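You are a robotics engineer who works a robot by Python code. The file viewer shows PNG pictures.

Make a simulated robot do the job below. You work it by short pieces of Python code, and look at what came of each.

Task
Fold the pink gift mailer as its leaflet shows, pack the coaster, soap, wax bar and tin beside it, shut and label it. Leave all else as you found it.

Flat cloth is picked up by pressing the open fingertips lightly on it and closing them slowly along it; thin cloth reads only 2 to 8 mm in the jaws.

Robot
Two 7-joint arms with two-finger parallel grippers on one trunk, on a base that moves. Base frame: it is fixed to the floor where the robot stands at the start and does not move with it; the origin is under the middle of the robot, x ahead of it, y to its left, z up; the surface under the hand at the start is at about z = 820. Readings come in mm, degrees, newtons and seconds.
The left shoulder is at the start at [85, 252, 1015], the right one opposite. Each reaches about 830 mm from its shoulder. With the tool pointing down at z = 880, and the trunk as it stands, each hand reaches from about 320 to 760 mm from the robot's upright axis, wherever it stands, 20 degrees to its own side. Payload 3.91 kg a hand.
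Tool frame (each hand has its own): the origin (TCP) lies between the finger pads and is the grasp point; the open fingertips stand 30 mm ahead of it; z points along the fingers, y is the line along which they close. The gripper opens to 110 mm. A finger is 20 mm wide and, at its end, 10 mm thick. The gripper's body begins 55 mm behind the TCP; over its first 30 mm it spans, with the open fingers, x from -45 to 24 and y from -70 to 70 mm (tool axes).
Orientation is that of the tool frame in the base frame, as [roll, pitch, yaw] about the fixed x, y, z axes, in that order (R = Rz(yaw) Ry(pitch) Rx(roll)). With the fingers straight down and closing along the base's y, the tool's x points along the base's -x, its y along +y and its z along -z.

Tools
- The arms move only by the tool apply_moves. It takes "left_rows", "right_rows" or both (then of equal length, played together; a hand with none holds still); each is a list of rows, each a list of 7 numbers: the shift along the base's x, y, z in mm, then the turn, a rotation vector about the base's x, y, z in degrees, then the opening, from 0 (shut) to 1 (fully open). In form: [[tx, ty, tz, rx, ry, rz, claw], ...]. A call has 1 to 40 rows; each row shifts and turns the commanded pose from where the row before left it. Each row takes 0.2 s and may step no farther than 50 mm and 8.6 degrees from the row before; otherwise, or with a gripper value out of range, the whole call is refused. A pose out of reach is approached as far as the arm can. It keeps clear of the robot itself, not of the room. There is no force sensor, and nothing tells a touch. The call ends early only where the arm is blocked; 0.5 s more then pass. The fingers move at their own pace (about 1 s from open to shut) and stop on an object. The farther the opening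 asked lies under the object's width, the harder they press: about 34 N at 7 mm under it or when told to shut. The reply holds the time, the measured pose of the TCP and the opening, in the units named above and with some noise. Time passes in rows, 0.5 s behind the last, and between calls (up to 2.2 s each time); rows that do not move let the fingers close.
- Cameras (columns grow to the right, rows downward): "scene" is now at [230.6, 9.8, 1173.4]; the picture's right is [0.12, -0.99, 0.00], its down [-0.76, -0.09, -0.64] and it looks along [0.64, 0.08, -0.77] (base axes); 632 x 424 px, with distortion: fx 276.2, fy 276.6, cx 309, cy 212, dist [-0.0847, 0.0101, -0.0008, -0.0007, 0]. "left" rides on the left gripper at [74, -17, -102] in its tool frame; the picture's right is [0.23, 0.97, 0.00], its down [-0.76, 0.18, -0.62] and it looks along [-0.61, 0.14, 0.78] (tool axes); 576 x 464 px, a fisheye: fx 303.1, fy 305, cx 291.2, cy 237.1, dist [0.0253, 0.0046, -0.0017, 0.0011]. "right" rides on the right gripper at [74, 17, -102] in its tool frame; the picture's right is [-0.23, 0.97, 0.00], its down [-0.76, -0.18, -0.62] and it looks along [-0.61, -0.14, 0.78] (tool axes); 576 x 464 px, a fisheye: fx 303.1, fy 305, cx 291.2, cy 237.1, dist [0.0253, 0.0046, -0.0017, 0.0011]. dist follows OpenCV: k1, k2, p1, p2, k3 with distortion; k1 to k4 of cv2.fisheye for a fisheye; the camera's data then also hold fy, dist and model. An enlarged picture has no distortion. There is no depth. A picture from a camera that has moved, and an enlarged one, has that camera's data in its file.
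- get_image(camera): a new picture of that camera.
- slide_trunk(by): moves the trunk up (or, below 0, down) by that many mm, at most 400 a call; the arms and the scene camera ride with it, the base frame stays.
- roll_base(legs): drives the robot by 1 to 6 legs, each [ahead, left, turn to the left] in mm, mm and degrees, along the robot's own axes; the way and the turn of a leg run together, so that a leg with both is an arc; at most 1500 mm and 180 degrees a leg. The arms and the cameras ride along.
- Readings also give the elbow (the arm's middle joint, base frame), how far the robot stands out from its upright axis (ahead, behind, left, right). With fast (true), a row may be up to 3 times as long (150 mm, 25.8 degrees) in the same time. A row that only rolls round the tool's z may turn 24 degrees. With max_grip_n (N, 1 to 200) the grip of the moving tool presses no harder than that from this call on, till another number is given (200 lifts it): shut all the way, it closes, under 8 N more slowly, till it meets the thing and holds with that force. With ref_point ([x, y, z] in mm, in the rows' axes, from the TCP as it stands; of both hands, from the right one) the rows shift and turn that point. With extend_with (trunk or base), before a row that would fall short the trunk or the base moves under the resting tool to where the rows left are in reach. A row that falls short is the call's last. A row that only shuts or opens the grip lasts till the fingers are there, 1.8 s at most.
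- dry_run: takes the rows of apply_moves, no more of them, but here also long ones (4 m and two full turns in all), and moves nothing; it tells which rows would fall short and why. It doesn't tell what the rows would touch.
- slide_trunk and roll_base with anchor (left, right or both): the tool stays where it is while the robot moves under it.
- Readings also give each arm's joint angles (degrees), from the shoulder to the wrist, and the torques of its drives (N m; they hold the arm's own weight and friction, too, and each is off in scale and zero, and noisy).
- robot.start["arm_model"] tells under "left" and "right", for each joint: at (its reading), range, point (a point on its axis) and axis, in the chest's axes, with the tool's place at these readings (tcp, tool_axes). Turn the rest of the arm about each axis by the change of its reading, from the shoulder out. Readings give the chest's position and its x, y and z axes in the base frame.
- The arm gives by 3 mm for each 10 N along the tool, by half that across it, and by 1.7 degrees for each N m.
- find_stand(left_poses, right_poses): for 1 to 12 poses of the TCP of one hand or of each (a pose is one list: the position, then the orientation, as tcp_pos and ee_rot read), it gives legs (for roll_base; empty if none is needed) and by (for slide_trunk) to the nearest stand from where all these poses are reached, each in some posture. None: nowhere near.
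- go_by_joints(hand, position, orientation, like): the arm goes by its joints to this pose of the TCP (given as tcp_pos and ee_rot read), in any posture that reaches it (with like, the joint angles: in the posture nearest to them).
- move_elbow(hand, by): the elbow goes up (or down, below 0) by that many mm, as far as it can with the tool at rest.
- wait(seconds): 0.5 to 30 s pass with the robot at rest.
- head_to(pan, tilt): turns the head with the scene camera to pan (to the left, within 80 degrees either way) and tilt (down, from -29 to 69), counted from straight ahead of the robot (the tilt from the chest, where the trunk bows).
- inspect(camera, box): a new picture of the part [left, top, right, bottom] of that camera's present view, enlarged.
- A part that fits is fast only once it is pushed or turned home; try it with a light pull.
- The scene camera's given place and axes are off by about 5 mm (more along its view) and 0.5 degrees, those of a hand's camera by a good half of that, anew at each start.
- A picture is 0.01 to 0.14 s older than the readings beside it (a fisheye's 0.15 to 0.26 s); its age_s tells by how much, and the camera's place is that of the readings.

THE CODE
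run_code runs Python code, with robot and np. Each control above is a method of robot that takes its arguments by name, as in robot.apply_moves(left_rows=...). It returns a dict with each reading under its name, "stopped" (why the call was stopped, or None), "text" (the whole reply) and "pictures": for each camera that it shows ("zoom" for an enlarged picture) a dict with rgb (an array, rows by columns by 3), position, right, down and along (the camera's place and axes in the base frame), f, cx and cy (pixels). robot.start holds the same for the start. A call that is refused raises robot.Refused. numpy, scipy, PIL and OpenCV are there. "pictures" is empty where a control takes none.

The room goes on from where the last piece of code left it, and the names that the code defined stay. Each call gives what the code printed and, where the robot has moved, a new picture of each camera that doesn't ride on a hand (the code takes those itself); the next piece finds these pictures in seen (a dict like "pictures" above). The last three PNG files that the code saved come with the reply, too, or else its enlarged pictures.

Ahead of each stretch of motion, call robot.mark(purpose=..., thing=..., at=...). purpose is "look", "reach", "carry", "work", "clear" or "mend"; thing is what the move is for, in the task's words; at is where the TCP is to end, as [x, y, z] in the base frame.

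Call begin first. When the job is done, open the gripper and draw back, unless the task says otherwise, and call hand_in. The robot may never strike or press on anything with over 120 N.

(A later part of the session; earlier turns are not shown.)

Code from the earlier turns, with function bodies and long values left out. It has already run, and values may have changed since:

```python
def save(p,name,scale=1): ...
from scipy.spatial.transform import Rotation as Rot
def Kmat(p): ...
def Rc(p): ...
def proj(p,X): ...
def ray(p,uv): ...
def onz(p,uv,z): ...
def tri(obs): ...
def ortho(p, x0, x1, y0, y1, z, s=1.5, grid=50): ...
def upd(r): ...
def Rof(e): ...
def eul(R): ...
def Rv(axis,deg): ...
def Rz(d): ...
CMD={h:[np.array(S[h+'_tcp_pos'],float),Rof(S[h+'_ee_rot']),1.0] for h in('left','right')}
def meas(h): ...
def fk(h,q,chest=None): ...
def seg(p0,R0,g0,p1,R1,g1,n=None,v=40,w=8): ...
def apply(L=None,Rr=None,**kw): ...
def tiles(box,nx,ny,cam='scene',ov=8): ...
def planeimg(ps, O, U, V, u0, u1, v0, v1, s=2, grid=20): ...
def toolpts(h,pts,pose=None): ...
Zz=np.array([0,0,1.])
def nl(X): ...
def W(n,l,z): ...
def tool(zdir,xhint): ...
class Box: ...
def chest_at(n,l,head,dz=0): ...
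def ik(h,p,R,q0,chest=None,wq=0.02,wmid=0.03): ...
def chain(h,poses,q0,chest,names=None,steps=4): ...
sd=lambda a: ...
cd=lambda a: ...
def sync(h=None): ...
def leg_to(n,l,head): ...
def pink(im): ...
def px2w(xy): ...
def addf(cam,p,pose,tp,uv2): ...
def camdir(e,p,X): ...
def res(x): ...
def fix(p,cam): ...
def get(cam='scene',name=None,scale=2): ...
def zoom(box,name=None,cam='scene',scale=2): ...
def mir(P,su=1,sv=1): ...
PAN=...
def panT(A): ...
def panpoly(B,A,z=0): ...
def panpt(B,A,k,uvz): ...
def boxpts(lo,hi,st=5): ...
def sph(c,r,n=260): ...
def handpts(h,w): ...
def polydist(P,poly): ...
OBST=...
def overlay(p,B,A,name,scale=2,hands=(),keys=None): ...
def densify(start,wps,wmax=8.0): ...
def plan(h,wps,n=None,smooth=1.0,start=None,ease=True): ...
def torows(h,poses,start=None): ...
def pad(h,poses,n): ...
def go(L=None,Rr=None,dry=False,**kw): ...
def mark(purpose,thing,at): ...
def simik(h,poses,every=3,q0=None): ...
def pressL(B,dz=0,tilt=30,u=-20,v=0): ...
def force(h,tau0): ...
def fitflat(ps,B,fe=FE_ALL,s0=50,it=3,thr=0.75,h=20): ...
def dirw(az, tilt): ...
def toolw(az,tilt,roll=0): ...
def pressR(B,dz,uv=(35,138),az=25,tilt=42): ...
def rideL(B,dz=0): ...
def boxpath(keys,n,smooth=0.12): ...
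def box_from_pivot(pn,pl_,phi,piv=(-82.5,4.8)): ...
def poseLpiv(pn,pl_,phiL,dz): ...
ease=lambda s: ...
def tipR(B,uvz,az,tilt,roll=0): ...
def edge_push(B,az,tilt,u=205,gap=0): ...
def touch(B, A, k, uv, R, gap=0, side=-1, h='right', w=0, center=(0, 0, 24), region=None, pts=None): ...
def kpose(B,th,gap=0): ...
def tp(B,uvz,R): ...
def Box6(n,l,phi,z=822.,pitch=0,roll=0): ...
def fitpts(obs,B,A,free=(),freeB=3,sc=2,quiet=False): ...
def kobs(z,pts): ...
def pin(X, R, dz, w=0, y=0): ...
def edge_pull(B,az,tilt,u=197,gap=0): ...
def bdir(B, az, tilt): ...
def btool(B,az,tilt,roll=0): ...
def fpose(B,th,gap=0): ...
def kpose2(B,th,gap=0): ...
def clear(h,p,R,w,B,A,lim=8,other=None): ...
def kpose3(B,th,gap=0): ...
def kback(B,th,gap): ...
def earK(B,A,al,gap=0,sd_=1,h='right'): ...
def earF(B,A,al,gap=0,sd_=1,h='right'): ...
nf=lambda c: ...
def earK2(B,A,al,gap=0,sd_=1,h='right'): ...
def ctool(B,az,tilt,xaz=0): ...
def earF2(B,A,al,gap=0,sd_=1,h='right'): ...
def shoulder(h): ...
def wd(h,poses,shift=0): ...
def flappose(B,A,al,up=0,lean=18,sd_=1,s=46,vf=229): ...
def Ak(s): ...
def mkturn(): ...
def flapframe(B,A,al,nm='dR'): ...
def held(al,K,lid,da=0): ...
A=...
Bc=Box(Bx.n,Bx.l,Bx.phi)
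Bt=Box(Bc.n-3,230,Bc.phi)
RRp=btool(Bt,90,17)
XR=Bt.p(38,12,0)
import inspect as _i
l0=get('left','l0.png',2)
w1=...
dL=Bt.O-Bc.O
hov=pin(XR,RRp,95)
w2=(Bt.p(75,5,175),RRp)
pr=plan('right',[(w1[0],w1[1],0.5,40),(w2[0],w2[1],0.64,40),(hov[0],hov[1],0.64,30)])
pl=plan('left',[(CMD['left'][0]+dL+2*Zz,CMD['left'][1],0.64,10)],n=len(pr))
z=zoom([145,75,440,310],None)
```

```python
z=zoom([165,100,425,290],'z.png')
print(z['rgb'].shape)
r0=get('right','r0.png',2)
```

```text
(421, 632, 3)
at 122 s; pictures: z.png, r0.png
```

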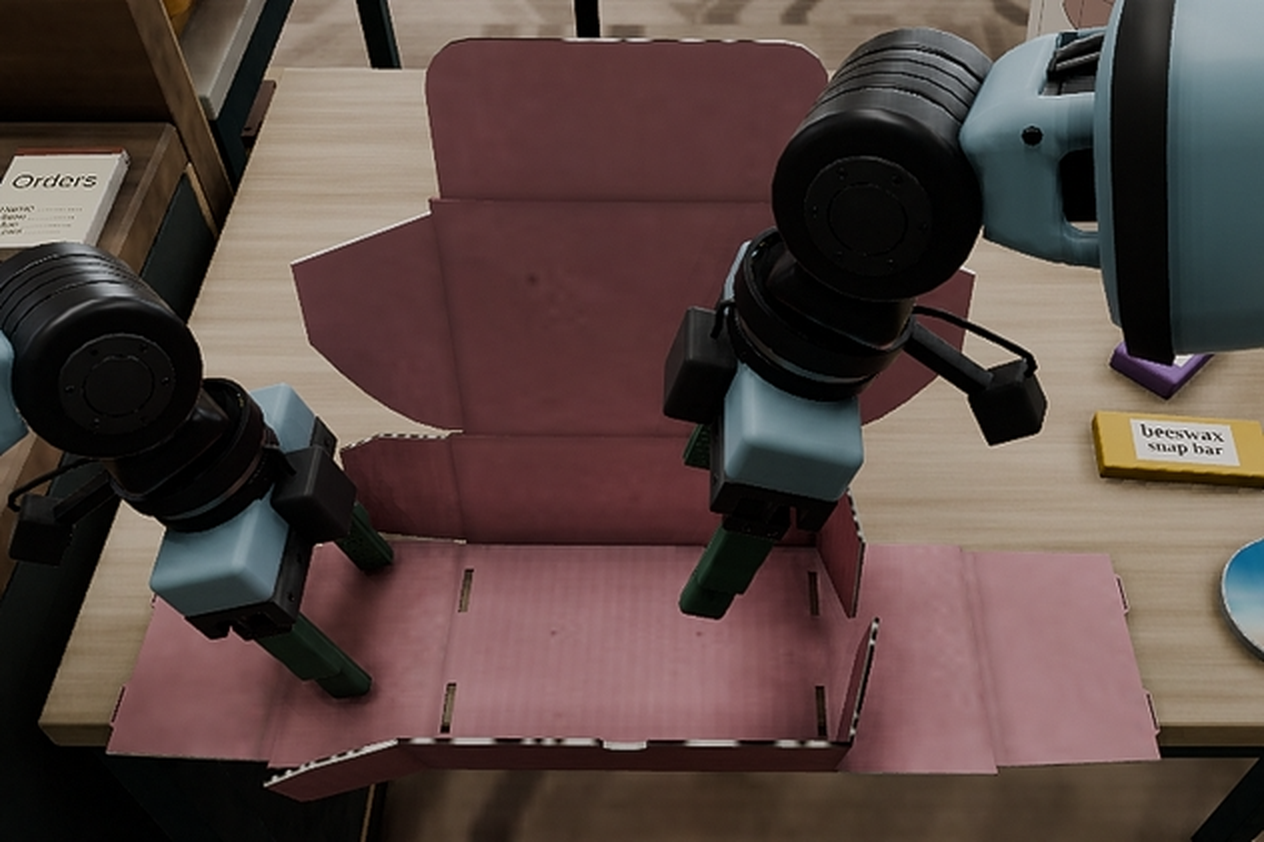

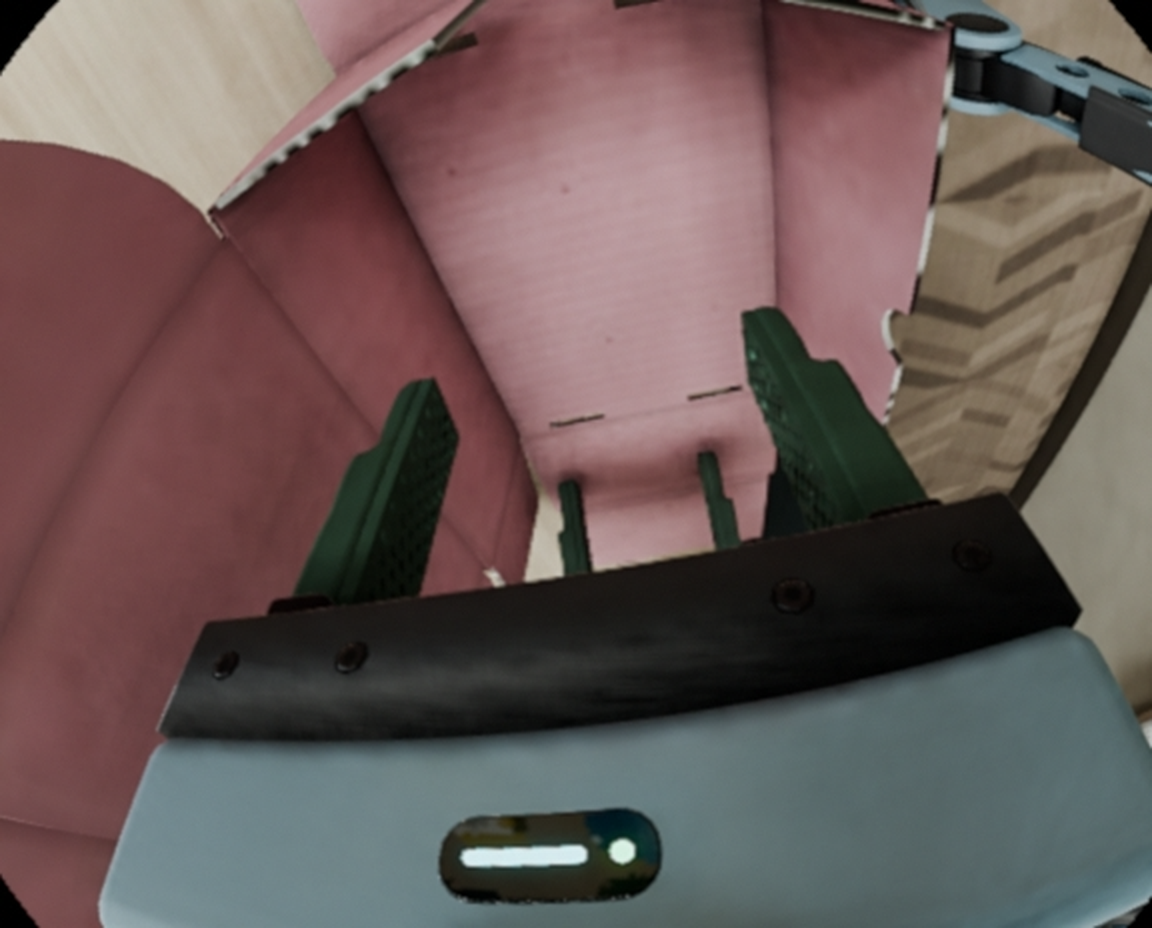

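```python
obs=kobs(z,[('iR',(266,-63.5),(1159,758)),('iR',(266,63.5),(1108,554)),('oR',(183,-70.5),(997,773)),('iL',(-266,-63.5),(106,752)),('oR',(183,70.5),(961,546)),
 ('base',(-96.7,36),(466,590)),('base',(-96.7,-36),(449,707)),('base',(96.7,36),(814,592)),('base',(96.7,-36),(821,710)),
 ('F',(-101,-148),(397,740)),('F',(101,-148),(850,742)),('eFL',(-165,-130),(265,784)),('eKL',(-165,130),(343,450)),('eKL',(-140,143),(376,435)),
 ('lid',(-93,283.5),(430,199)),('dL',(-162.5,251),(291,265)),('dL',(-162.5,206),(308,343)),('dR',(162.5,251),(975,273)),('eFR',(165,-130),(876,620)),('eKR',(165,76),(852,616)),('K',(-101,148),(449,434))])
Bc,A=fitpts(obs,Bt,A,free=['F','K','lid','eFL','eKL','dL','dR','eFR','eKR'],freeB=3)
overlay(z,Bc,A,'o.png',hands=['left','right'])
print(Bc.inv(meas('right')[0]),Bc.inv(meas('left')[0]))
```

```text
Box(448.3,234.1,0.62,822.0) pitch 0.0 roll 0.0 {'K': 77.8, 'lid': 0.4, 'F': 72.4, 'eFL': -16.0, 'eFR': 75.0, 'eKR': 77.5, 'eKL': -8.2, 'dR': 5.8, 'dL': 2.5} res [1.3 0.6 0.4 0.7 1.2 0.4 0.4 0.6 0.4 0.8 1.4 0.5 1.8 1.8 1.2 0.9 0.7 0.6
 0.6 0.1 0.2]
[ 42.10040196   8.09725008 126.5       ] [-157.38803656   12.99754559   31.2       ]
at 122 s; pictures: o.png
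```

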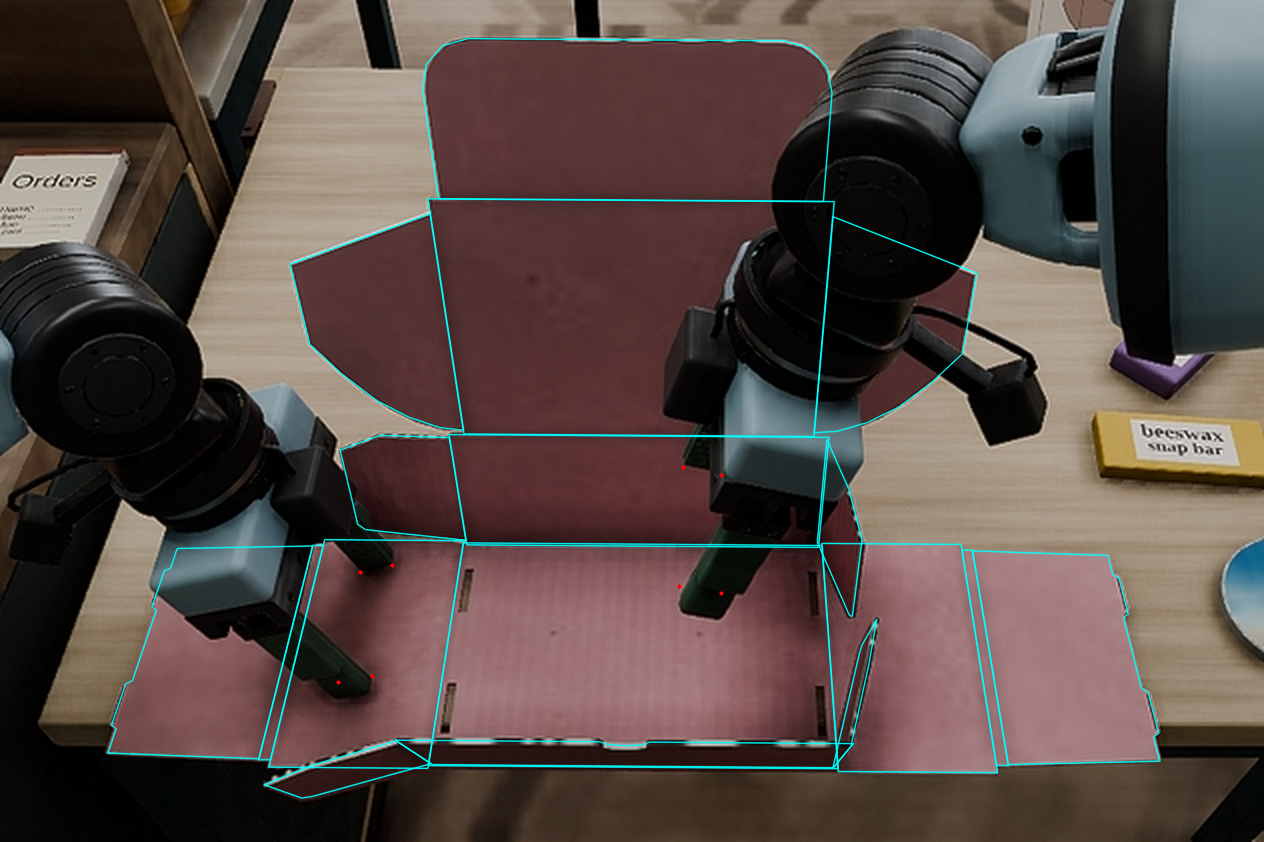

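```python
RRp=btool(Bc,90,17); XR=Bc.p(40,12,0); PR=pin(XR,RRp,-9); PRm=pin(XR,RRp,0)
print('R pin',clear('right',*PRm,70,Bc,A,lim=15))
for al in [-8,10,30,50,70,90,110,130,146]:
    p,R=earK2(Bc,A,al,0,-1,'left')
    print(al,Bc.inv(p).round(0),clear('left',p,R,0,Bc,dict(A,eKL=al),lim=10,other=('right',*PRm,70)),wd('left',[(p,R)]))
print()
for al in [-16,10,30,50,70,90,110,130,146]:
    p,R=earF2(Bc,A,al,0,-1,'left')
    print(al,Bc.inv(p).round(0),clear('left',p,R,0,Bc,dict(A,eFL=al,eKL=76),lim=10,other=('right',*PRm,70)),wd('left',[(p,R)]))
print(OBST)
```

```text
R pin {'f+:base': 1.0, 'f+:table': 2.7, 'f-:base': 1.0, 'f-:K': 11.3, 'f-:table': 2.7, 'body:K': 14.8, 'body:lid': 14.9}
-8 [-171.  103.   29.] {'f+:table': 4.5, 'f-:eKL': 0.0, 'f-:table': 4.5, 'cam:table': 0.7, 'cam:cab': -6.8} [640]
10 [-175.   83.   33.] {'f+:eKL': 9.0, 'f+:table': 8.6, 'f-:eKL': 0.0, 'f-:oL': 6.9, 'f-:table': 8.6, 'cam:table': 8.2, 'cam:cab': -12.2} [613]
30 [-174.   64.   37.] {'f+:eKL': 7.5, 'f-:eKL': 0.0, 'cam:cab': -11.6} [586]
50 [-165.   44.   42.] {'f+:eKL': 6.6, 'f-:eKL': 0.0, 'cam:cab': -0.9} [530]
70 [-150.   27.   47.] {'f+:eKL': 5.7, 'f-:eKL': 0.0} [481]
90 [-130.   16.   52.] {'f+:eKL': 5.5, 'f-:eKL': 0.0} [432]
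110 [-107.   13.   56.] {'f+:eKL': 5.3, 'f-:eKL': 0.0} [412]
130 [-87.  18.  56.] {'f+:eKL': 3.5, 'f-:eKL': 0.0} [419]
146 [-74.  26.  55.] {'f+:eKL': 1.9, 'f-:eKL': 0.0} [431]

-16 [-161. -116.   26.] {'f+:eFL': 0.0, 'f-:eFL': 8.8} [336]
10 [-170.  -94.   33.] {'f+:eFL': 0.0, 'f+:oL': 8.3, 'f-:eFL': 5.8} [350]
30 [-168.  -73.   40.] {'f+:eFL': 0.0, 'f-:eFL': 2.8} [364]
50 [-159.  -54.   48.] {'f+:eFL': 1.1, 'f-:eFL': 0.0} [382]
70 [-147.  -41.   54.] {'f+:eFL': 4.5, 'f-:eFL': 0.0} [400]
90 [-129.  -32.   59.] {'f+:eFL': 7.2, 'f-:eFL': 0.0} [419]
110 [-108.  -29.   62.] {'f+:eFL': 8.5, 'f-:eFL': 0.0} [433]
130 [-91. -32.  62.] {'f+:eFL': 8.3, 'f-:eFL': 0.0} [442]
146 [-79. -38.  61.] {'f+:eFL': 7.0, 'f-:eFL': 0.0} [445]
{'table': ((402, -372, 795), (999, 542, 820.3)), 'apron': ((425, -350, 745), (980, 520, 795)), 'cab': ((205, 566, 0), (950, 1500, 882)), 'leaflet': ((770, -350, 820), (980, -20, 1130))}
at 122 s; pictures: none, as the robot has not moved
```

```python
def earKL(B,A,al,gap=0,roll0=0,az0=100,t0=52):
    I=lambda v:float(np.interp(al,[-10,30,70,110,150],v)); nm='eKL'
    R=btool(B,-I([az0,az0-8,70,38,22]),I([t0,t0-2,44,33,29]),I([roll0,roll0,roll0*0.5,0,0]))
    return touch(B,dict(A,**{nm:al}),nm,(-(101+I([54,53,52,50,48])),69+I([21,21,22,26,28])),R,gap,h='left')
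for roll0 in [-50,-30,30,50]:
  for az0,t0 in [(100,52),(100,46),(92,50)]:
    print('roll',roll0,az0,t0)
    for al,gap in [(-8,10),(10,0),(30,0),(50,0),(70,0)]:
        p,R=earKL(Bc,A,al,gap,roll0,az0,t0)
        c=clear('left',p,R,0,Bc,dict(A,eKL=al),lim=14); c={k:v for k,v in c.items() if not k.startswith('f') or 'dL' in k}
        print('   ',al,Bc.inv(p+R@[82,-19,-113]).round(0),c,wd('left',[(p,R)]))
```

```text
roll -50 100 52
    -8 [-292.   57.   66.] {'cam:cab': 11.1} [632]
    10 [-294.   18.   75.] {'cam:cab': 11.5} [592]
    30 [-286.  -10.   81.] {} [561]
    50 [-269.  -43.   81.] {} [510]
    70 [-249.  -67.   82.] {} [468]
roll -50 100 46
    -8 [-286.   57.   80.] {} [622]
    10 [-287.   17.   88.] {} [582]
    30 [-279.  -11.   95.] {} [552]
    50 [-266.  -43.   88.] {} [506]
    70 [-249.  -67.   82.] {} [468]
roll -50 92 50
    -8 [-281.   40.   70.] {} [610]
    10 [-282.    1.   79.] {} [569]
    30 [-273.  -28.   86.] {} [538]
    50 [-262.  -51.   84.] {} [499]
    70 [-249.  -67.   82.] {} [468]
roll -30 100 52
    -8 [-304.   74.   49.] {'cam:cab': -1.2} [629]
    10 [-306.   35.   57.] {'cam:cab': -3.5} [590]
    30 [-299.    5.   64.] {'cam:cab': 3.0} [559]
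    50 [-283.  -28.   70.] {} [511]
    70 [-260.  -57.   77.] {} [468]
roll -30 100 46
    -8 [-299.   75.   63.] {'cam:cab': 3.8} [620]
    10 [-302.   35.   72.] {'cam:cab': 3.0} [580]
    30 [-294.    5.   79.] {'cam:cab': 12.3} [550]
    50 [-281.  -28.   78.] {} [508]
    70 [-260.  -57.   77.] {} [468]
roll -30 92 50
    -8 [-296.   56.   53.] {'cam:cab': 6.5} [608]
    10 [-298.   17.   62.] {'cam:cab': 4.5} [568]
    30 [-289.  -14.   69.] {'cam:cab': 13.5} [536]
    50 [-277.  -38.   73.] {} [500]
    70 [-260.  -57.   77.] {} [468]
roll 30 100 52
    -8 [-302.  157.   34.] {'cam:table': 5.5, 'cam:cab': 1.9} [630]
    10 [-310.  120.   42.] {'cam:table': 13.9, 'cam:cab': -6.7} [592]
    30 [-311.   91.   49.] {'cam:cab': -7.4} [562]
    50 [-304.   33.   59.] {'cam:cab': -1.3} [512]
    70 [-281.  -19.   70.] {} [468]
roll 30 100 46
    -8 [-298.  160.   49.] {'cam:cab': 5.3} [622]
    10 [-307.  120.   58.] {'cam:cab': -3.1} [582]
    30 [-307.   91.   65.] {'cam:cab': -2.1} [553]
    50 [-302.   34.   67.] {'cam:cab': 1.4} [509]
    70 [-281.  -19.   70.] {} [468]
roll 30 92 50
    -8 [-306.  140.   38.] {'cam:table': 10.0, 'cam:cab': -2.3} [610]
    10 [-313.   98.   47.] {'cam:cab': -10.1} [569]
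    30 [-312.   69.   54.] {'cam:cab': -8.8} [539]
    50 [-302.   23.   62.] {'cam:cab': 0.1} [501]
    70 [-281.  -19.   70.] {} [468]
roll 50 100 52
    -8 [-290.  180.   44.] {} [628]
    10 [-299.  144.   53.] {'cam:cab': 4.8} [591]
    30 [-300.  115.   59.] {'cam:cab': 3.2} [560]
    50 [-302.   54.   64.] {'cam:cab': 1.7} [511]
    70 [-284.   -5.   71.] {} [468]
roll 50 100 46
    -8 [-286.  180.   60.] {} [618]
    10 [-294.  143.   68.] {'cam:cab': 10.4} [581]
    30 [-295.  114.   75.] {'cam:cab': 11.1} [551]
    50 [-300.   54.   72.] {'cam:cab': 5.0} [508]
    70 [-284.   -5.   71.] {} [468]
roll 50 92 50
    -8 [-297.  162.   49.] {'cam:cab': 6.5} [606]
    10 [-305.  124.   58.] {'cam:cab': -2.1} [568]
    30 [-305.   94.   64.] {'cam:cab': -1.5} [537]
    50 [-302.   43.   67.] {'cam:cab': 1.4} [500]
    70 [-284.   -5.   71.] {} [468]
at 122 s; pictures: none, as the robot has not moved
```

```python
kw=dict(roll0=-55,az0=100,t0=49)
pS,RS=earKL(Bc,A,A['eKL'],9,**kw)
print(Bc.inv(pS+30*RS[:,2]))
def slerp(R0,R1,f): return Rot.from_rotvec(f*Rot.from_matrix(R1@R0.T).as_rotvec()).as_matrix()@R0
R0=CMD['left'][1]
wa=(CMD['left'][0]+22*Zz+Bc.d(-8,0,0),R0)
Rb=slerp(R0,RS,0.55); wb=tp(Bc,(-195,40,35),Rb)
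wc=tp(Bc,(-192,98,24),RS)
pl=plan('left',[(*wa,0.6,18),(*wb,0.1,30),(*wc,0,25),(pS,RS,0,18)])
pr=plan('right',[(*pin(XR,RRp,12),0.64,35),(*PR,0.64,9)])
print(len(pl),len(pr))
prp=pad('right',pr,len(pl))
for i,(a,b) in enumerate(zip(pl,prp)):
    print(i,Bc.inv(a[0]+30*a[1][:,2]).round(0),round(a[2],2),clear('left',a[0],a[1],min(a[2]*110+15,70) if i<6 else a[2]*110,Bc,A,lim=10),wd('left',[a]))
go(pl,pr,dry=True)
q=simik('left',pl)
```

```text
[-145.87777484  107.90236315    8.09157146]
13 7
0 [-147.   12.    2.] 0.63 {'f+:oL': 0.0, 'f+:table': 0.7, 'f-:oL': 0.0, 'f-:table': 0.7} [483]
1 [-153.   13.   13.] 0.59 {'f+:oL': 9.4} [482]
2 [-162.   17.   22.] 0.5 {} [490]
3 [-172.   24.   26.] 0.37 {} [507]
4 [-183.   32.   30.] 0.24 {} [523]
5 [-191.   41.   33.] 0.13 {} [542]
6 [-194.   56.   32.] 0.07 {} [565]
7 [-193.   75.   28.] 0.04 {} [590]
8 [-190.   91.   25.] 0.01 {'cam:cab': 7.2} [610]
9 [-180.  100.   20.] 0.0 {'cam:cab': 3.3} [620]
10 [-164.  104.   14.] 0.0 {'f+:table': 5.4, 'f-:eKL': 7.1, 'cam:cab': 8.1} [623]
11 [-151.  107.   10.] 0.0 {'f+:table': 1.0, 'f-:eKL': 7.5, 'f-:table': 7.2} [625]
12 [-146.  108.    8.] 0.0 {'f+:table': -0.7, 'f-:eKL': 8.6, 'f-:table': 5.5} [626]
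13 rows: every row is in reach
0 [ 85.  43. -87.  93.  84. -64. -41.] err 0.0 0.0 elbow [ 256.  668. 1105.] wrist [ 461.  449. 1033.]
3 [ 83.  45. -80.  87.  96. -69. -43.] err 0.0 0.0 elbow [ 247.  679. 1104.] wrist [ 490.  498. 1047.]
6 [ 80.  41. -72.  67. 110. -75. -44.] err 0.0 0.0 elbow [ 252.  662. 1086.] wrist [ 538.  562. 1025.]
9 [ 79.  28. -64.  41. 115. -82. -45.] err 0.0 0.0 elbow [ 283.  599. 1067.] wrist [580. 575. 987.]
12 [ 78.  23. -61.  36. 110. -81. -45.] err 0.0 0.0 elbow [ 292.  569. 1060.] wrist [587. 542. 975.]
at 122 s; pictures: scene
```

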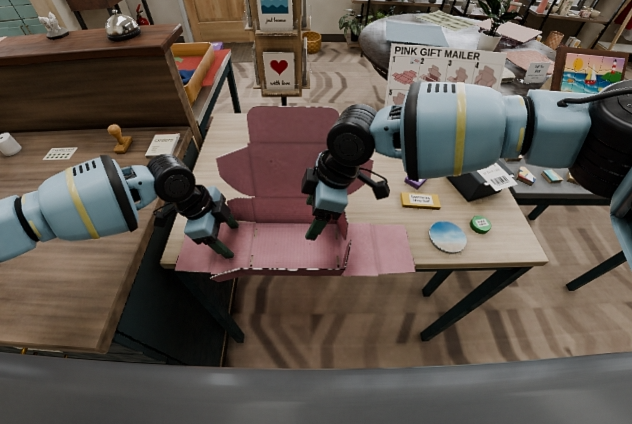

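```python
def earKL(B,A,al,gap=0,roll0=-55,az0=100,t0=49):
    I=lambda v:float(np.interp(al,[-10,30,70,110,150],v)); nm='eKL'
    R=btool(B,-I([az0,az0-8,70,38,22]),I([t0,t0-1,44,33,29]),I([roll0,roll0,roll0*0.5,0,0]))
    return touch(B,dict(A,**{nm:al}),nm,(-(101+I([59,57,54,50,48])),69+I([30,26,23,26,28])),R,gap,h='left')
pS,RS=earKL(Bc,A,A['eKL'],7)
Rc=btool(Bc,-97,42,-58)
Rb=slerp(R0,Rc,0.6); wb=tp(Bc,(-190,40,35),Rb)
wc=tp(Bc,(-188,101,31),Rc)
pl=plan('left',[(*wa,0.6,18),(*wb,0.1,30),(*wc,0,25),(pS,RS,0,18)])
for i,a in enumerate(pl):
    print(i,Bc.inv(a[0]+30*a[1][:,2]).round(0),round(a[2],2),clear('left',a[0],a[1],min(a[2]*110+15,70) if i<6 else a[2]*110,Bc,A,lim=14),wd('left',[a]))
for al in [-8,10,30,50,70,90,110,130,146]:
    p,R=earKL(Bc,A,al)
    print(al,Bc.inv(p+30*R[:,2]).round(0),clear('left',p,R,0,Bc,dict(A,eKL=al),lim=12,other=('right',*PRm,70)),wd('left',[(p,R)]))
```

```text
0 [-147.   12.    2.] 0.63 {'f+:oL': 0.0, 'f+:table': 0.3, 'f-:oL': 0.0, 'f-:table': 0.3} [483]
1 [-152.   13.   12.] 0.6 {'f+:oL': 8.5, 'f+:table': 10.2, 'f-:oL': 9.2, 'f-:table': 10.9} [481]
2 [-159.   16.   21.] 0.52 {} [486]
3 [-167.   22.   25.] 0.42 {} [498]
4 [-175.   28.   28.] 0.3 {} [511]
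5 [-183.   35.   32.] 0.19 {} [523]
6 [-188.   46.   34.] 0.11 {} [539]
7 [-189.   64.   33.] 0.06 {} [560]
8 [-188.   84.   32.] 0.03 {'f-:eKL': 12.3} [583]
9 [-182.   98.   29.] 0.01 {'f-:eKL': 12.4} [600]
10 [-168.  103.   24.] 0.0 {'f-:eKL': 5.9} [611]
11 [-156.  104.   19.] 0.0 {'f+:eKL': 13.8, 'f+:table': 10.8, 'f-:eKL': 6.0} [618]
12 [-152.  105.   18.] 0.0 {'f+:table': 9.0, 'f-:eKL': 4.5} [621]
-8 [-153.   98.   19.] {'f+:eKL': 7.7, 'f+:table': 10.5, 'f-:eKL': 0.0} [614]
10 [-156.   79.   21.] {'f+:eKL': 8.1, 'f-:eKL': 0.0} [586]
30 [-154.   59.   24.] {'f+:eKL': 8.8, 'f-:eKL': 0.0} [556]
50 [-142.   42.   26.] {'f+:eKL': 9.2, 'f-:eKL': 0.0} [506]
70 [-129.   31.   27.] {'f+:eKL': 8.4, 'f-:eKL': 0.0} [466]
90 [-114.   26.   29.] {'f+:eKL': 7.2, 'f-:eKL': 0.0} [427]
110 [-97.  26.  31.] {'f+:eKL': 5.3, 'f-:eKL': 0.0} [412]
130 [-80.  31.  30.] {'f+:eKL': 3.5, 'f-:eKL': 0.0} [419]
146 [-68.  40.  29.] {'f+:eKL': 1.9, 'f-:eKL': 0.0, 'cam:F': 10.3, 'cam:eFL': 11.8} [431]
at 122 s; pictures: none, as the robot has not moved
```

```python
mark('reach','pink gift mailer: back-left ear (right hand holds the base)',pS)
r=go(pl,pr)
z=zoom([165,100,425,290],None)
overlay(z,Bc,A,'o.png',hands=['left','right'])
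l0=get('left'); overlay(l0,Bc,A,'l0.png',hands=['left'])
```

```text
left tcp [673.2 156.2 859.3] rot [-136.8, 25.9, 122.2] w 0.2 err [ 0.4 -2.2 -0.2] 0.3 q [81.7, 26.3, -73.3, 40.3, 121.7, -77.6, -45.0]
right tcp [501.    1.7 855. ] rot [-180.0, 17.2, -113.4] w 69.7 err [1.6 0.4 9.4] 0.2 q [104.3, 16.7, -114.4, 84.6, 96.0, -48.3, -24.8]
Traceback (most recent call last):
  File "code96", line 3, in <module>
    z=zoom([165,100,425,290],None)
  File "code18", line 13, in zoom
    z=fix(robot.inspect(camera=cam,box=[int(b) for b in box])['pictures']['zoom'],cam)
  File "code18", line 4, in fix
    e=EC[CI[cam]]; R=Rc(p); q=dict(p); q['raw']=p; q['cam']=cam
                     ~~^^^
TypeError: 'numpy.ndarray' object is not callable
at 126 s; pictures: scene, 253_zoom.png
```

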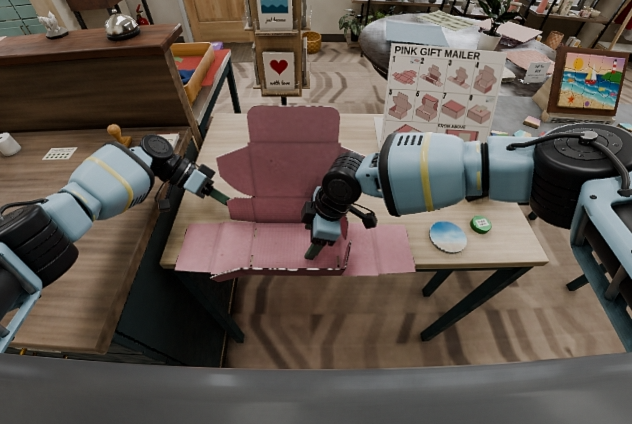

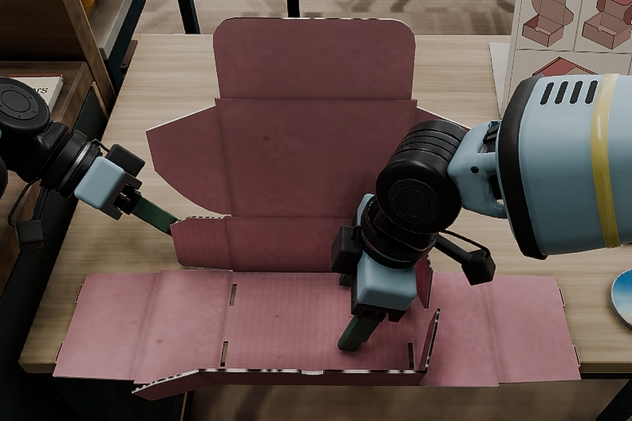

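```python
import linecache,re
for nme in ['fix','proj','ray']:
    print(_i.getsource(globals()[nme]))
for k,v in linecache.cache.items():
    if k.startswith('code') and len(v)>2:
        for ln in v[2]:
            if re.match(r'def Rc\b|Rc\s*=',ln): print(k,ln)
defs=set()
for k,v in linecache.cache.items():
    if k.startswith('code') and len(v)>2:
        for ln in v[2]:
            m=re.match(r'def (\w+)',ln)
            if m: defs.add(m.group(1))
print(sorted(defs)); print('clobbered',[d for d in defs if not callable(globals().get(d))])
```

```text
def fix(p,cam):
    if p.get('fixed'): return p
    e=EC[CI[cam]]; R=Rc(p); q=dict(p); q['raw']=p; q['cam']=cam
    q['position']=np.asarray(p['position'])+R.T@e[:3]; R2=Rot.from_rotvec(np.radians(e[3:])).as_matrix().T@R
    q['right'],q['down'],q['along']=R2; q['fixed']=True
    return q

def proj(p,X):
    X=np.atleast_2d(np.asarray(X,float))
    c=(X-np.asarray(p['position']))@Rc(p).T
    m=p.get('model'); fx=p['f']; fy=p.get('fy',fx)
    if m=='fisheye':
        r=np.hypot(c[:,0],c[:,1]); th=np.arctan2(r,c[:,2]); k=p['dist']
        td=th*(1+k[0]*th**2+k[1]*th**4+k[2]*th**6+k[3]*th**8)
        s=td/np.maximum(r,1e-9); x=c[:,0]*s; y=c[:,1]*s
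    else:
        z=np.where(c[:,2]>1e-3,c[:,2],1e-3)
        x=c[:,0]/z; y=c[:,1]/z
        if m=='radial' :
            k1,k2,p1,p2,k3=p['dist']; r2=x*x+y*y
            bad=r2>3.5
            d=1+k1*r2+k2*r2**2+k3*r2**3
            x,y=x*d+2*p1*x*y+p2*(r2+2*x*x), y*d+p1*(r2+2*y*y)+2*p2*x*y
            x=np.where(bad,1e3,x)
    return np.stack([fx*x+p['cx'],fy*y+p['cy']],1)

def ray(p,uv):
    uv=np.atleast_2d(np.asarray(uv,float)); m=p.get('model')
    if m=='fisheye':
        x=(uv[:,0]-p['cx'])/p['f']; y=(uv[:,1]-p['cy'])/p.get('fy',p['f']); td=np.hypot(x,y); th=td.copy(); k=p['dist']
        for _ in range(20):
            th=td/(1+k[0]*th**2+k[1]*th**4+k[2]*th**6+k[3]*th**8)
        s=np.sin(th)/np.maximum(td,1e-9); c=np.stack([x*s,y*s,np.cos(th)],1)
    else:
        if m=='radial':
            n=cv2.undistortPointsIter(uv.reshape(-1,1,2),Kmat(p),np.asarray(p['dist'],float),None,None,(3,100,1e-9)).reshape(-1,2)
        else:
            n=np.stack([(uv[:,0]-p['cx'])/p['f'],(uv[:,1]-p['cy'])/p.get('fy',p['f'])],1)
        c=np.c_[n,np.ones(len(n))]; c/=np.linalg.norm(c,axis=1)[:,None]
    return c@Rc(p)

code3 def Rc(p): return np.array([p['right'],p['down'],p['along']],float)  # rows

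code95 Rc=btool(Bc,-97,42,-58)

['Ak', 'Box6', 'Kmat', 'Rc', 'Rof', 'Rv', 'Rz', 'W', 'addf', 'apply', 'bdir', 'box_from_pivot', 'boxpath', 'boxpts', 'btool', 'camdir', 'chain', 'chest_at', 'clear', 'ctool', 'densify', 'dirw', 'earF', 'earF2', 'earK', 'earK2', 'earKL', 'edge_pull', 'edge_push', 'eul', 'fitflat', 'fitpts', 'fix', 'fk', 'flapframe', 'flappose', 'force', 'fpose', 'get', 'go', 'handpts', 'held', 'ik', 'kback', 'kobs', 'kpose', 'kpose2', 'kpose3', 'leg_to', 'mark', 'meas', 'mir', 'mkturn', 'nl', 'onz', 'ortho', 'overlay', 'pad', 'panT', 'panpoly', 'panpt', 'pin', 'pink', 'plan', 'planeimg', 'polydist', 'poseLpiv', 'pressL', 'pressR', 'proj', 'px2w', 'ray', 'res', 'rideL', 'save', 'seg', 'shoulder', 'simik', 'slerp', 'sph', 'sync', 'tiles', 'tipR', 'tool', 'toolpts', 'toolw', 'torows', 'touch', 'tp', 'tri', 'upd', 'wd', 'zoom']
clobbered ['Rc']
at 126 s; pictures: none, as the robot has not moved
```

```python
def Rc(p): return np.array([p['right'],p['down'],p['along']],float)
z=zoom([165,100,425,290],None)
overlay(z,Bc,A,'o.png',hands=['left','right'])
l0=get('left'); overlay(l0,Bc,A,'l0.png',hands=['left'])
als=[-8,5,18,31,44,57,70,83,96,109,122,134,146]
pl=plan('left',[(*earKL(Bc,A,al),0,11) for al in als],smooth=0.5)
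print(len(pl)); go(pl,dry=True); simik('left',pl)
```

```text
17
17 rows: every row is in reach
0 [ 80.  28. -71.  45. 119. -77. -42.] err 0.0 0.0 elbow [ 286.  599. 1070.] wrist [578. 549. 985.]
3 [ 73.  38. -65.  66. 113. -69. -29.] err 0.0 0.0 elbow [ 246.  650. 1056.] wrist [532. 552. 991.]
6 [ 66.  46. -62.  85. 103. -56. -20.] err 0.0 0.0 elbow [ 208.  685. 1049.] wrist [ 474.  535. 1000.]
9 [ 64.  49. -64. 103.  75. -47.  -0.] err 0.0 0.0 elbow [ 191.  699. 1048.] wrist [ 414.  489. 1014.]
12 [ 65.  42. -66. 111.  46. -62.  25.] err 0.0 0.0 elbow [ 212.  669. 1032.] wrist [ 383.  412. 1036.]
15 [ 67.  33. -68. 108.  38. -74.  41.] err 0.0 0.0 elbow [ 240.  625. 1022.] wrist [ 387.  355. 1042.]
16 [ 68.  32. -69. 107.  37. -75.  44.] err 0.0 0.0 elbow [ 246.  618. 1023.] wrist [ 390.  346. 1043.]
at 126 s; pictures: scene, o.png, l0.png
```

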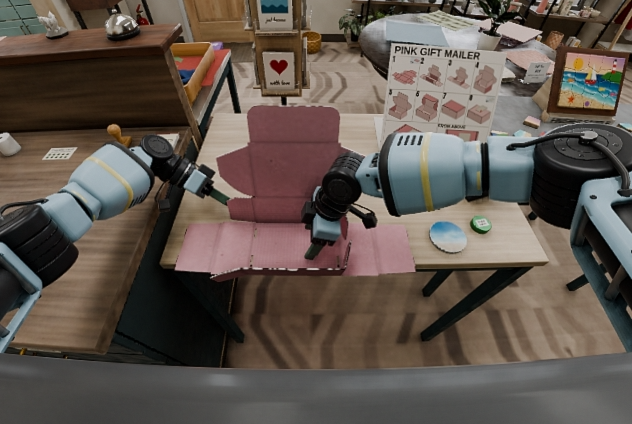

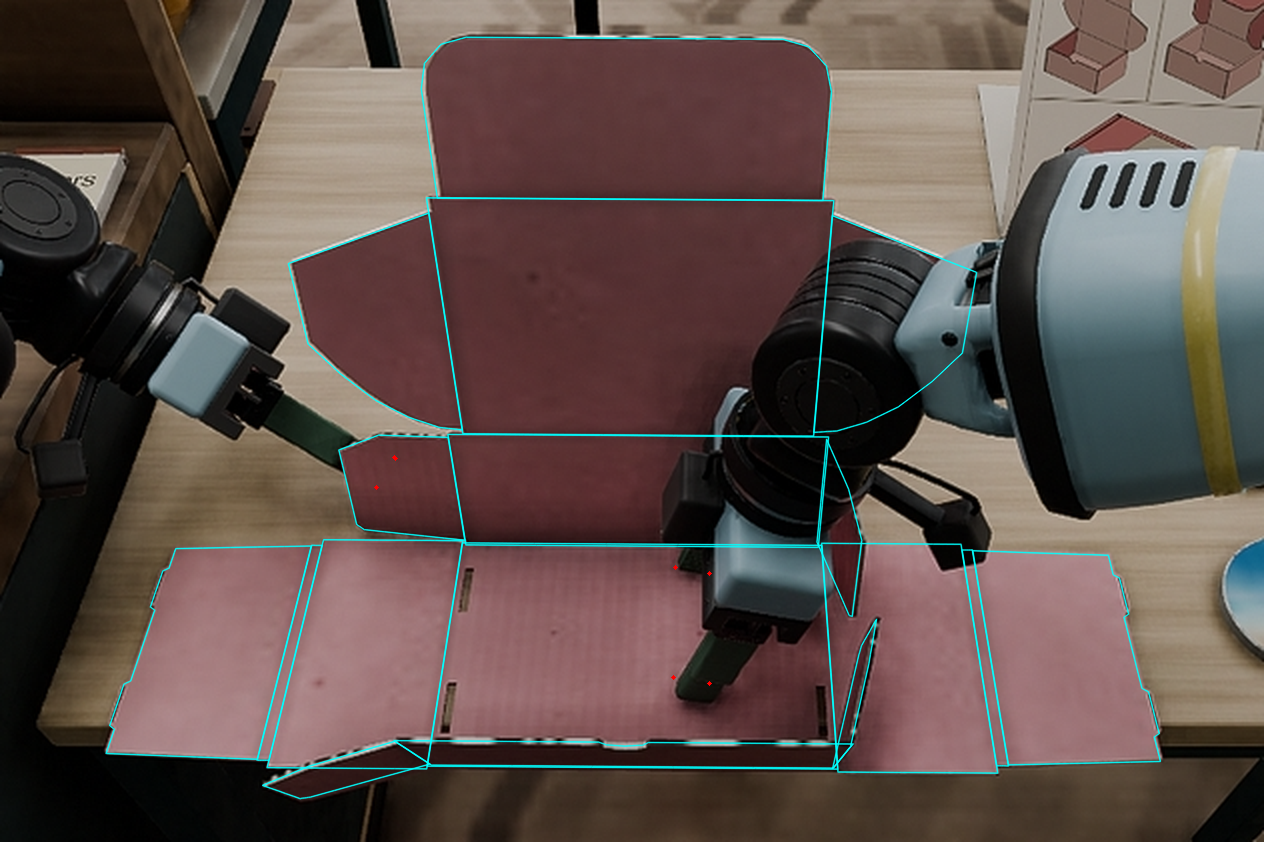

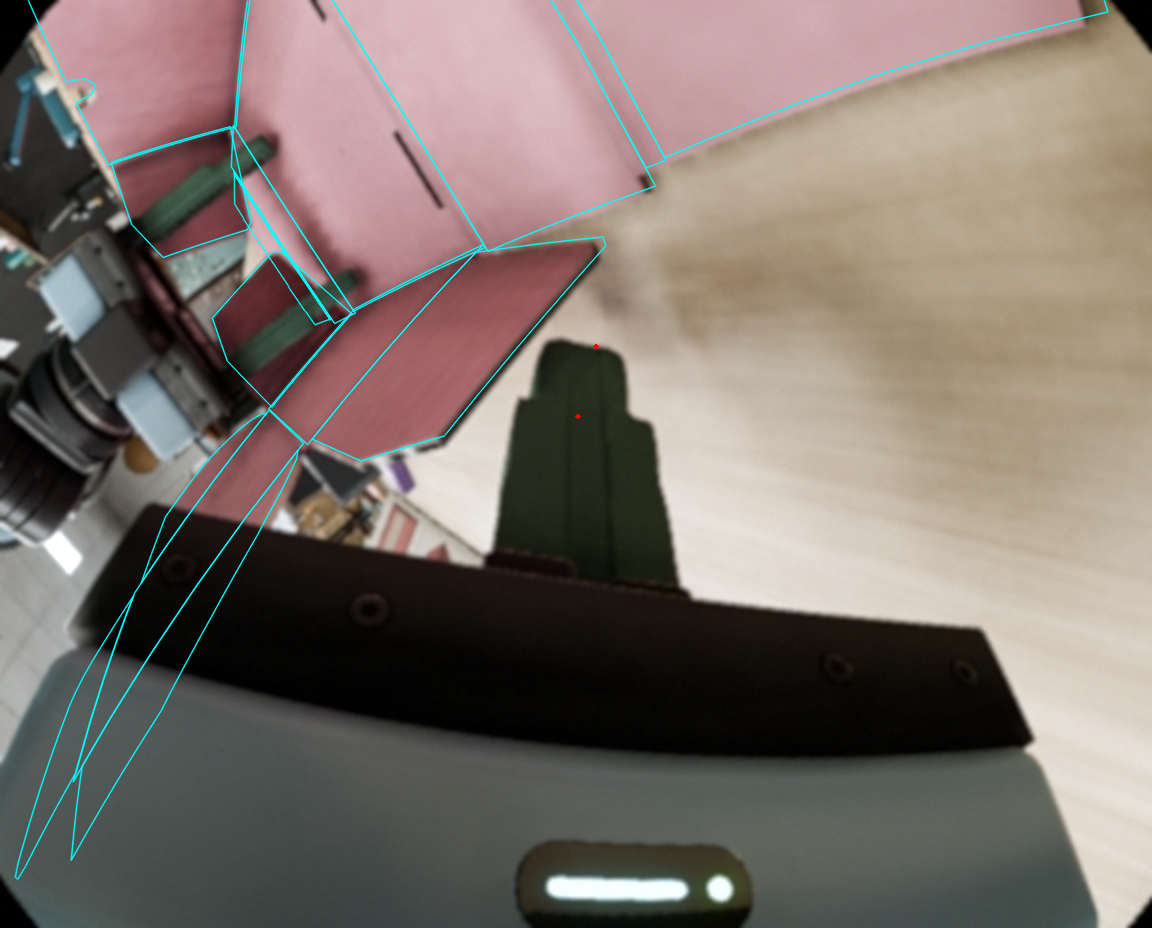

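```python
mark('work','pink gift mailer: fold the back-left ear in',pl[-1][0])
r=go(pl[:10])
z=zoom([165,100,425,290],None)
overlay(z,Bc,dict(A,eKL=78),'o.png',hands=['left','right'])
```

```text
left tcp [578.  163.3 871.4] rot [-161.3, 38.2, 121.7] w 0.2 err [ 0.2 -0.5 -0.9] 0.3 q [78.7, 51.6, -84.4, 102.4, 80.8, -36.1, 3.1]
right tcp [501.    1.7 855. ] rot [-180.0, 17.2, -113.4] w 69.7 err [1.6 0.4 9.4] 0.2 q [104.3, 16.7, -114.4, 84.7, 96.0, -48.4, -24.7]
at 128 s; pictures: scene, o.png
```

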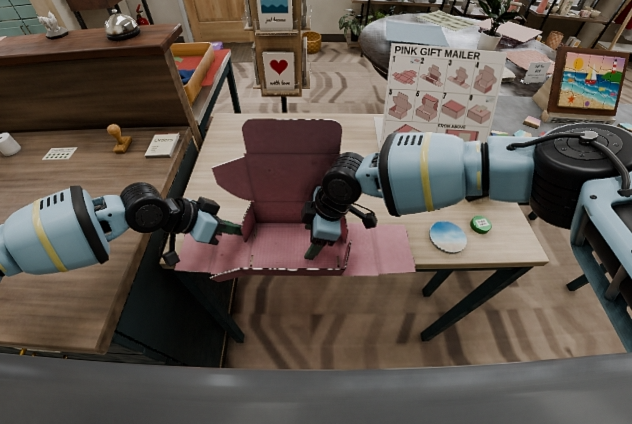

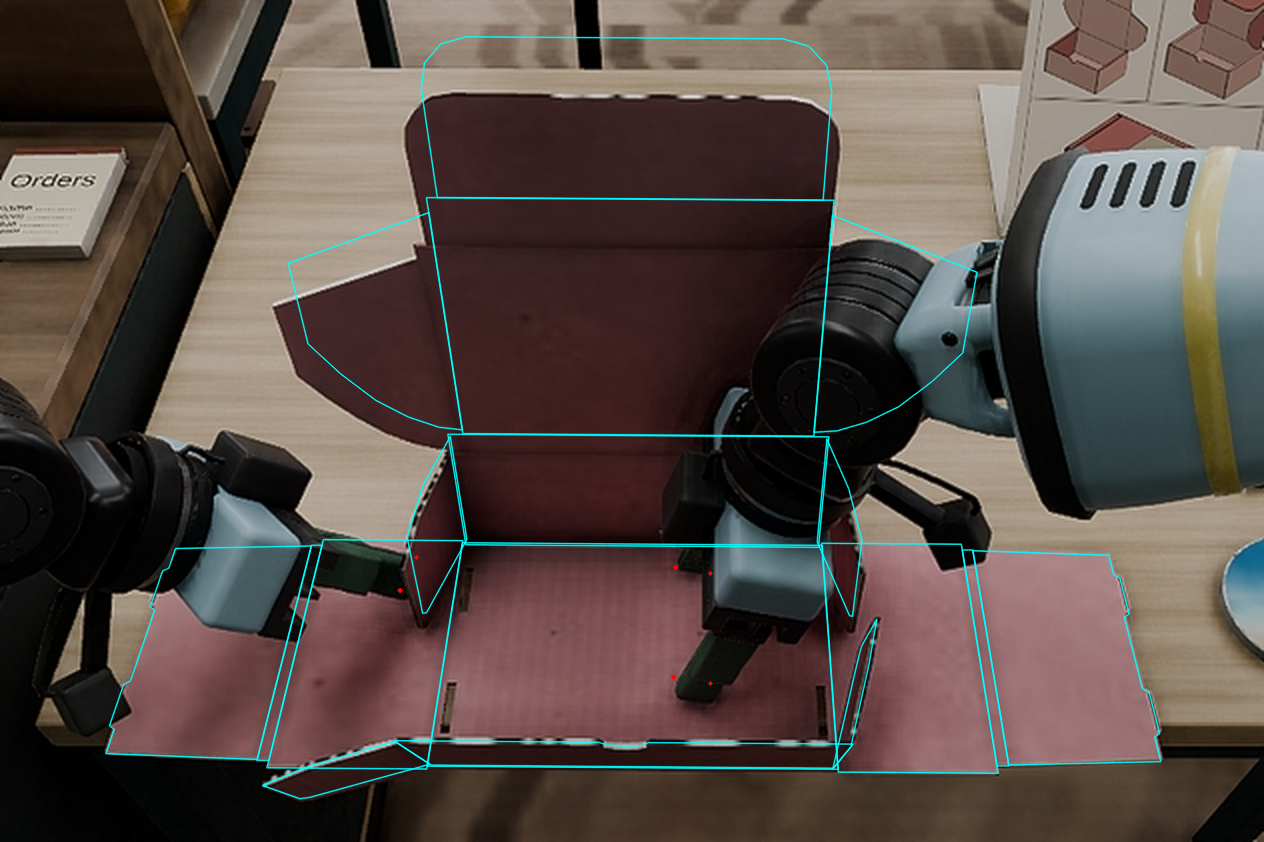

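```python
obs=kobs(z,[('lid',(-93,283.5),(415,245)),('dL',(-162.5,251),(273,307)),('dL',(-162.5,206),(297,375)),('eKL',(-165,76),(422,627)),('K',(-101,148),(444,450))])
_,A1=fitpts(obs,Bc,dict(A,eKL=75),free=['K','lid','eKL','dL'],freeB=0)
als=[90,103,116,128,138,146]
pl=plan('left',[(*earKL(Bc,dict(A1,K=float(np.interp(al,[90,146],[A1['K'],A1['K']-3]))),al),0,11) for al in als],smooth=0.5)
for a in pl: print(Bc.inv(a[0]+30*a[1][:,2]).round(0),{k:v for k,v in clear('left',a[0],a[1],0,Bc,dict(A1,eKL=146),lim=14,other=('right',*PRm,70)).items() if 'eKL' not in k})
```

```text
Box(448.3,234.1,0.62,822.0) pitch 0.0 roll 0.0 {'K': 87.0, 'lid': 2.1, 'F': 72.4, 'eFL': -16.0, 'eFR': 75.0, 'eKR': 77.5, 'eKL': 76.6, 'dR': 5.8, 'dL': 2.8} res [1.6 1.3 0.4 0.5 0.1]
[-120.   26.   26.] {}
[-114.   21.   22.] {}
[-106.   20.   23.] {}
[-97.  21.  24.] {}
[-89.  23.  24.] {'cam:eFL': 9.7}
[-80.  27.  25.] {'cam:eFL': 9.0}
[-72.  33.  25.] {'cam:F': 10.1, 'cam:eFL': 9.2}
[-68.  36.  26.] {'cam:F': 7.6, 'cam:eFL': 9.2}
at 128 s; pictures: none, as the robot has not moved
```

```python
r=go(pl+[pl[-1]]*2)
z=zoom([165,100,425,290],None)
overlay(z,Bc,dict(A1,eKL=146,K=84),'o.png',hands=['left','right'])
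```

```text
left tcp [554.  100.2 871.7] rot [-179.9, 29.3, 133.0] w 0.2 err [-0.  -0.5 -2. ] 0.1 q [79.9, 34.3, -84.2, 106.8, 41.2, -67.9, 53.4]
right tcp [501.    1.7 855. ] rot [-180.0, 17.2, -113.4] w 69.7 err [1.6 0.4 9.4] 0.2 q [104.4, 16.7, -114.4, 84.7, 96.0, -48.4, -24.7]
at 131 s; pictures: scene, o.png
```

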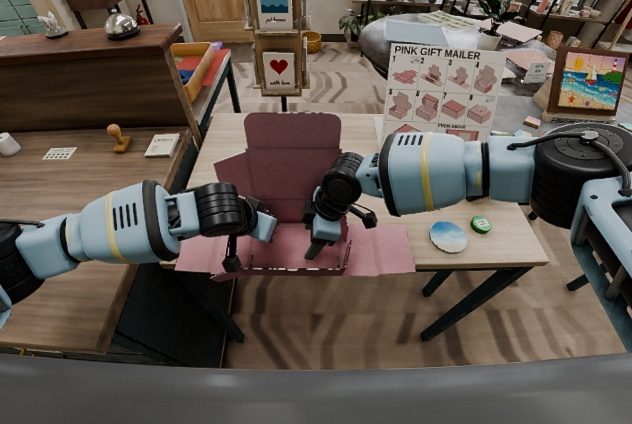

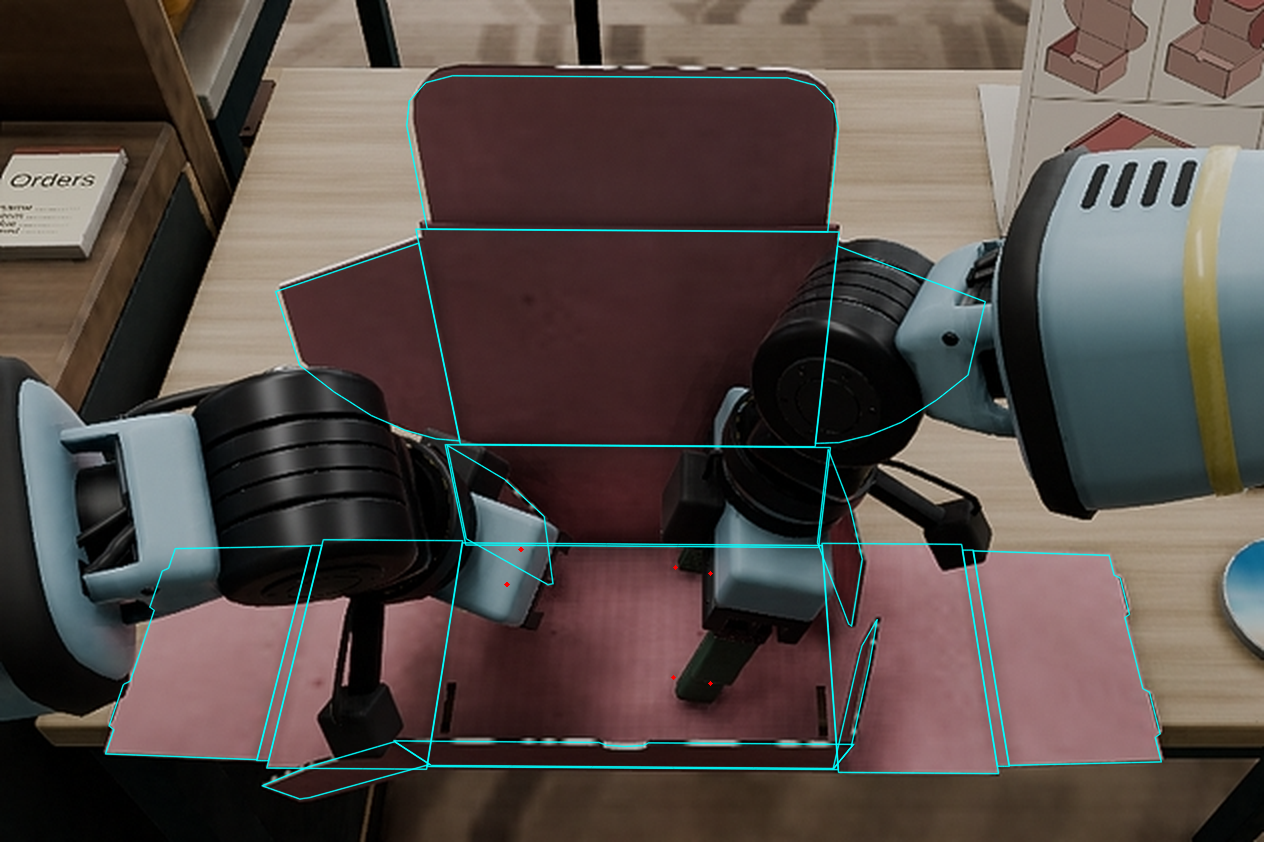

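```python
A2=dict(A1,K=82,eKL=75)
def earFL(B,A,al,gap=0):
    I=lambda v:float(np.interp(al,[-20,30,70,110,150],v)); nm='eFL'
    return touch(B,dict(A,**{nm:al}),nm,(-(101+I([53,53,51,50,48])),-69-I([24,23,24,27,29])),ctool(B,-I([48,55,68,85,100]),I([52,47,38,27,22]),-I([48,50,45,35,25])),gap,h='left')
pS,RS=earFL(Bc,A2,A['eFL'],8)
print(Bc.inv(pS+30*RS[:,2]))
R0=CMD['left'][1]
Ra=slerp(R0,RS,0.2); Rb=slerp(R0,RS,0.45)
def back(al,R,gap=0): return touch(Bc,dict(A2,eKL=al),'eKL',(-(101+50),69+25),R,gap,h='left')
wps=[(*back(125,slerp(R0,RS,0.05)),0,18),(*back(100,slerp(R0,RS,0.15)),0,18),(*back(72,slerp(R0,RS,0.3)),0,20),
     (*tp(Bc,(-180,-25,38),slerp(R0,RS,0.55)),0,32),(*tp(Bc,(-190,-108,24),slerp(R0,RS,0.9)),0,30),(pS,RS,0,20)]
pl=plan('left',wps,smooth=0.8)
for i,a in enumerate(pl):
    print(i,Bc.inv(a[0]+30*a[1][:,2]).round(0),{k:v for k,v in clear('left',a[0],a[1],0,Bc,A2,lim=12).items() if i>4 or 'eKL' not in k},wd('left',[a]))
for al in [-16,10,30,50,70,90,110,130,146]:
    p,R=earFL(Bc,A2,al)
    print(al,Bc.inv(p+30*R[:,2]).round(0),clear('left',p,R,0,Bc,dict(A2,eFL=al),lim=12,other=('right',*PRm,70)),wd('left',[(p,R)]))
go(pl,dry=True)
```

```text
[-141.91164098 -108.74723521    6.87592313]
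0 [-72.  33.  26.] {'cam:F': 9.0, 'cam:eFL': 9.5} [424]
1 [-85.  27.  26.] {'cam:eFL': 10.6} [414]
2 [-100.   25.   26.] {'cam:eFL': 10.8} [406]
3 [-117.   28.   26.] {} [405]
4 [-134.   24.   27.] {} [398]
5 [-152.    6.   31.] {} [380]
6 [-171.  -16.   35.] {} [361]
7 [-181.  -40.   35.] {} [345]
8 [-185.  -67.   31.] {} [331]
9 [-188.  -93.   26.] {} [322]
10 [-181. -107.   21.] {} [319]
11 [-164. -108.   15.] {'f+:eFL': 3.3, 'f-:eFL': 8.4} [321]
12 [-148. -109.    9.] {'f+:eFL': 6.1} [325]
13 [-142. -109.    7.] {'f+:eFL': 8.0} [326]
-16 [-144. -101.    9.] {'f+:eFL': 0.0, 'f-:eFL': 9.2} [330]
10 [-152.  -80.   15.] {'f+:eFL': 0.0, 'f+:oL': 9.6, 'f-:eFL': 5.8} [346]
30 [-151.  -60.   21.] {'f+:eFL': 0.0, 'f-:eFL': 2.9} [361]
50 [-141.  -45.   26.] {'f+:eFL': 1.1, 'f-:eFL': 0.0} [381]
70 [-130.  -34.   30.] {'f+:eFL': 4.5, 'f-:eFL': 0.0} [399]
90 [-114.  -28.   34.] {'f+:eFL': 7.2, 'f-:eFL': 0.0} [418]
110 [-94. -28.  35.] {'f+:eFL': 8.5, 'f-:eFL': 0.0} [433]
130 [-78. -33.  35.] {'f+:eFL': 8.3, 'f-:eFL': 0.0} [441]
146 [-68. -40.  33.] {'f+:eFL': 7.0, 'f-:eFL': 0.0} [445]
14 rows: every row is in reach
at 131 s; pictures: scene
```

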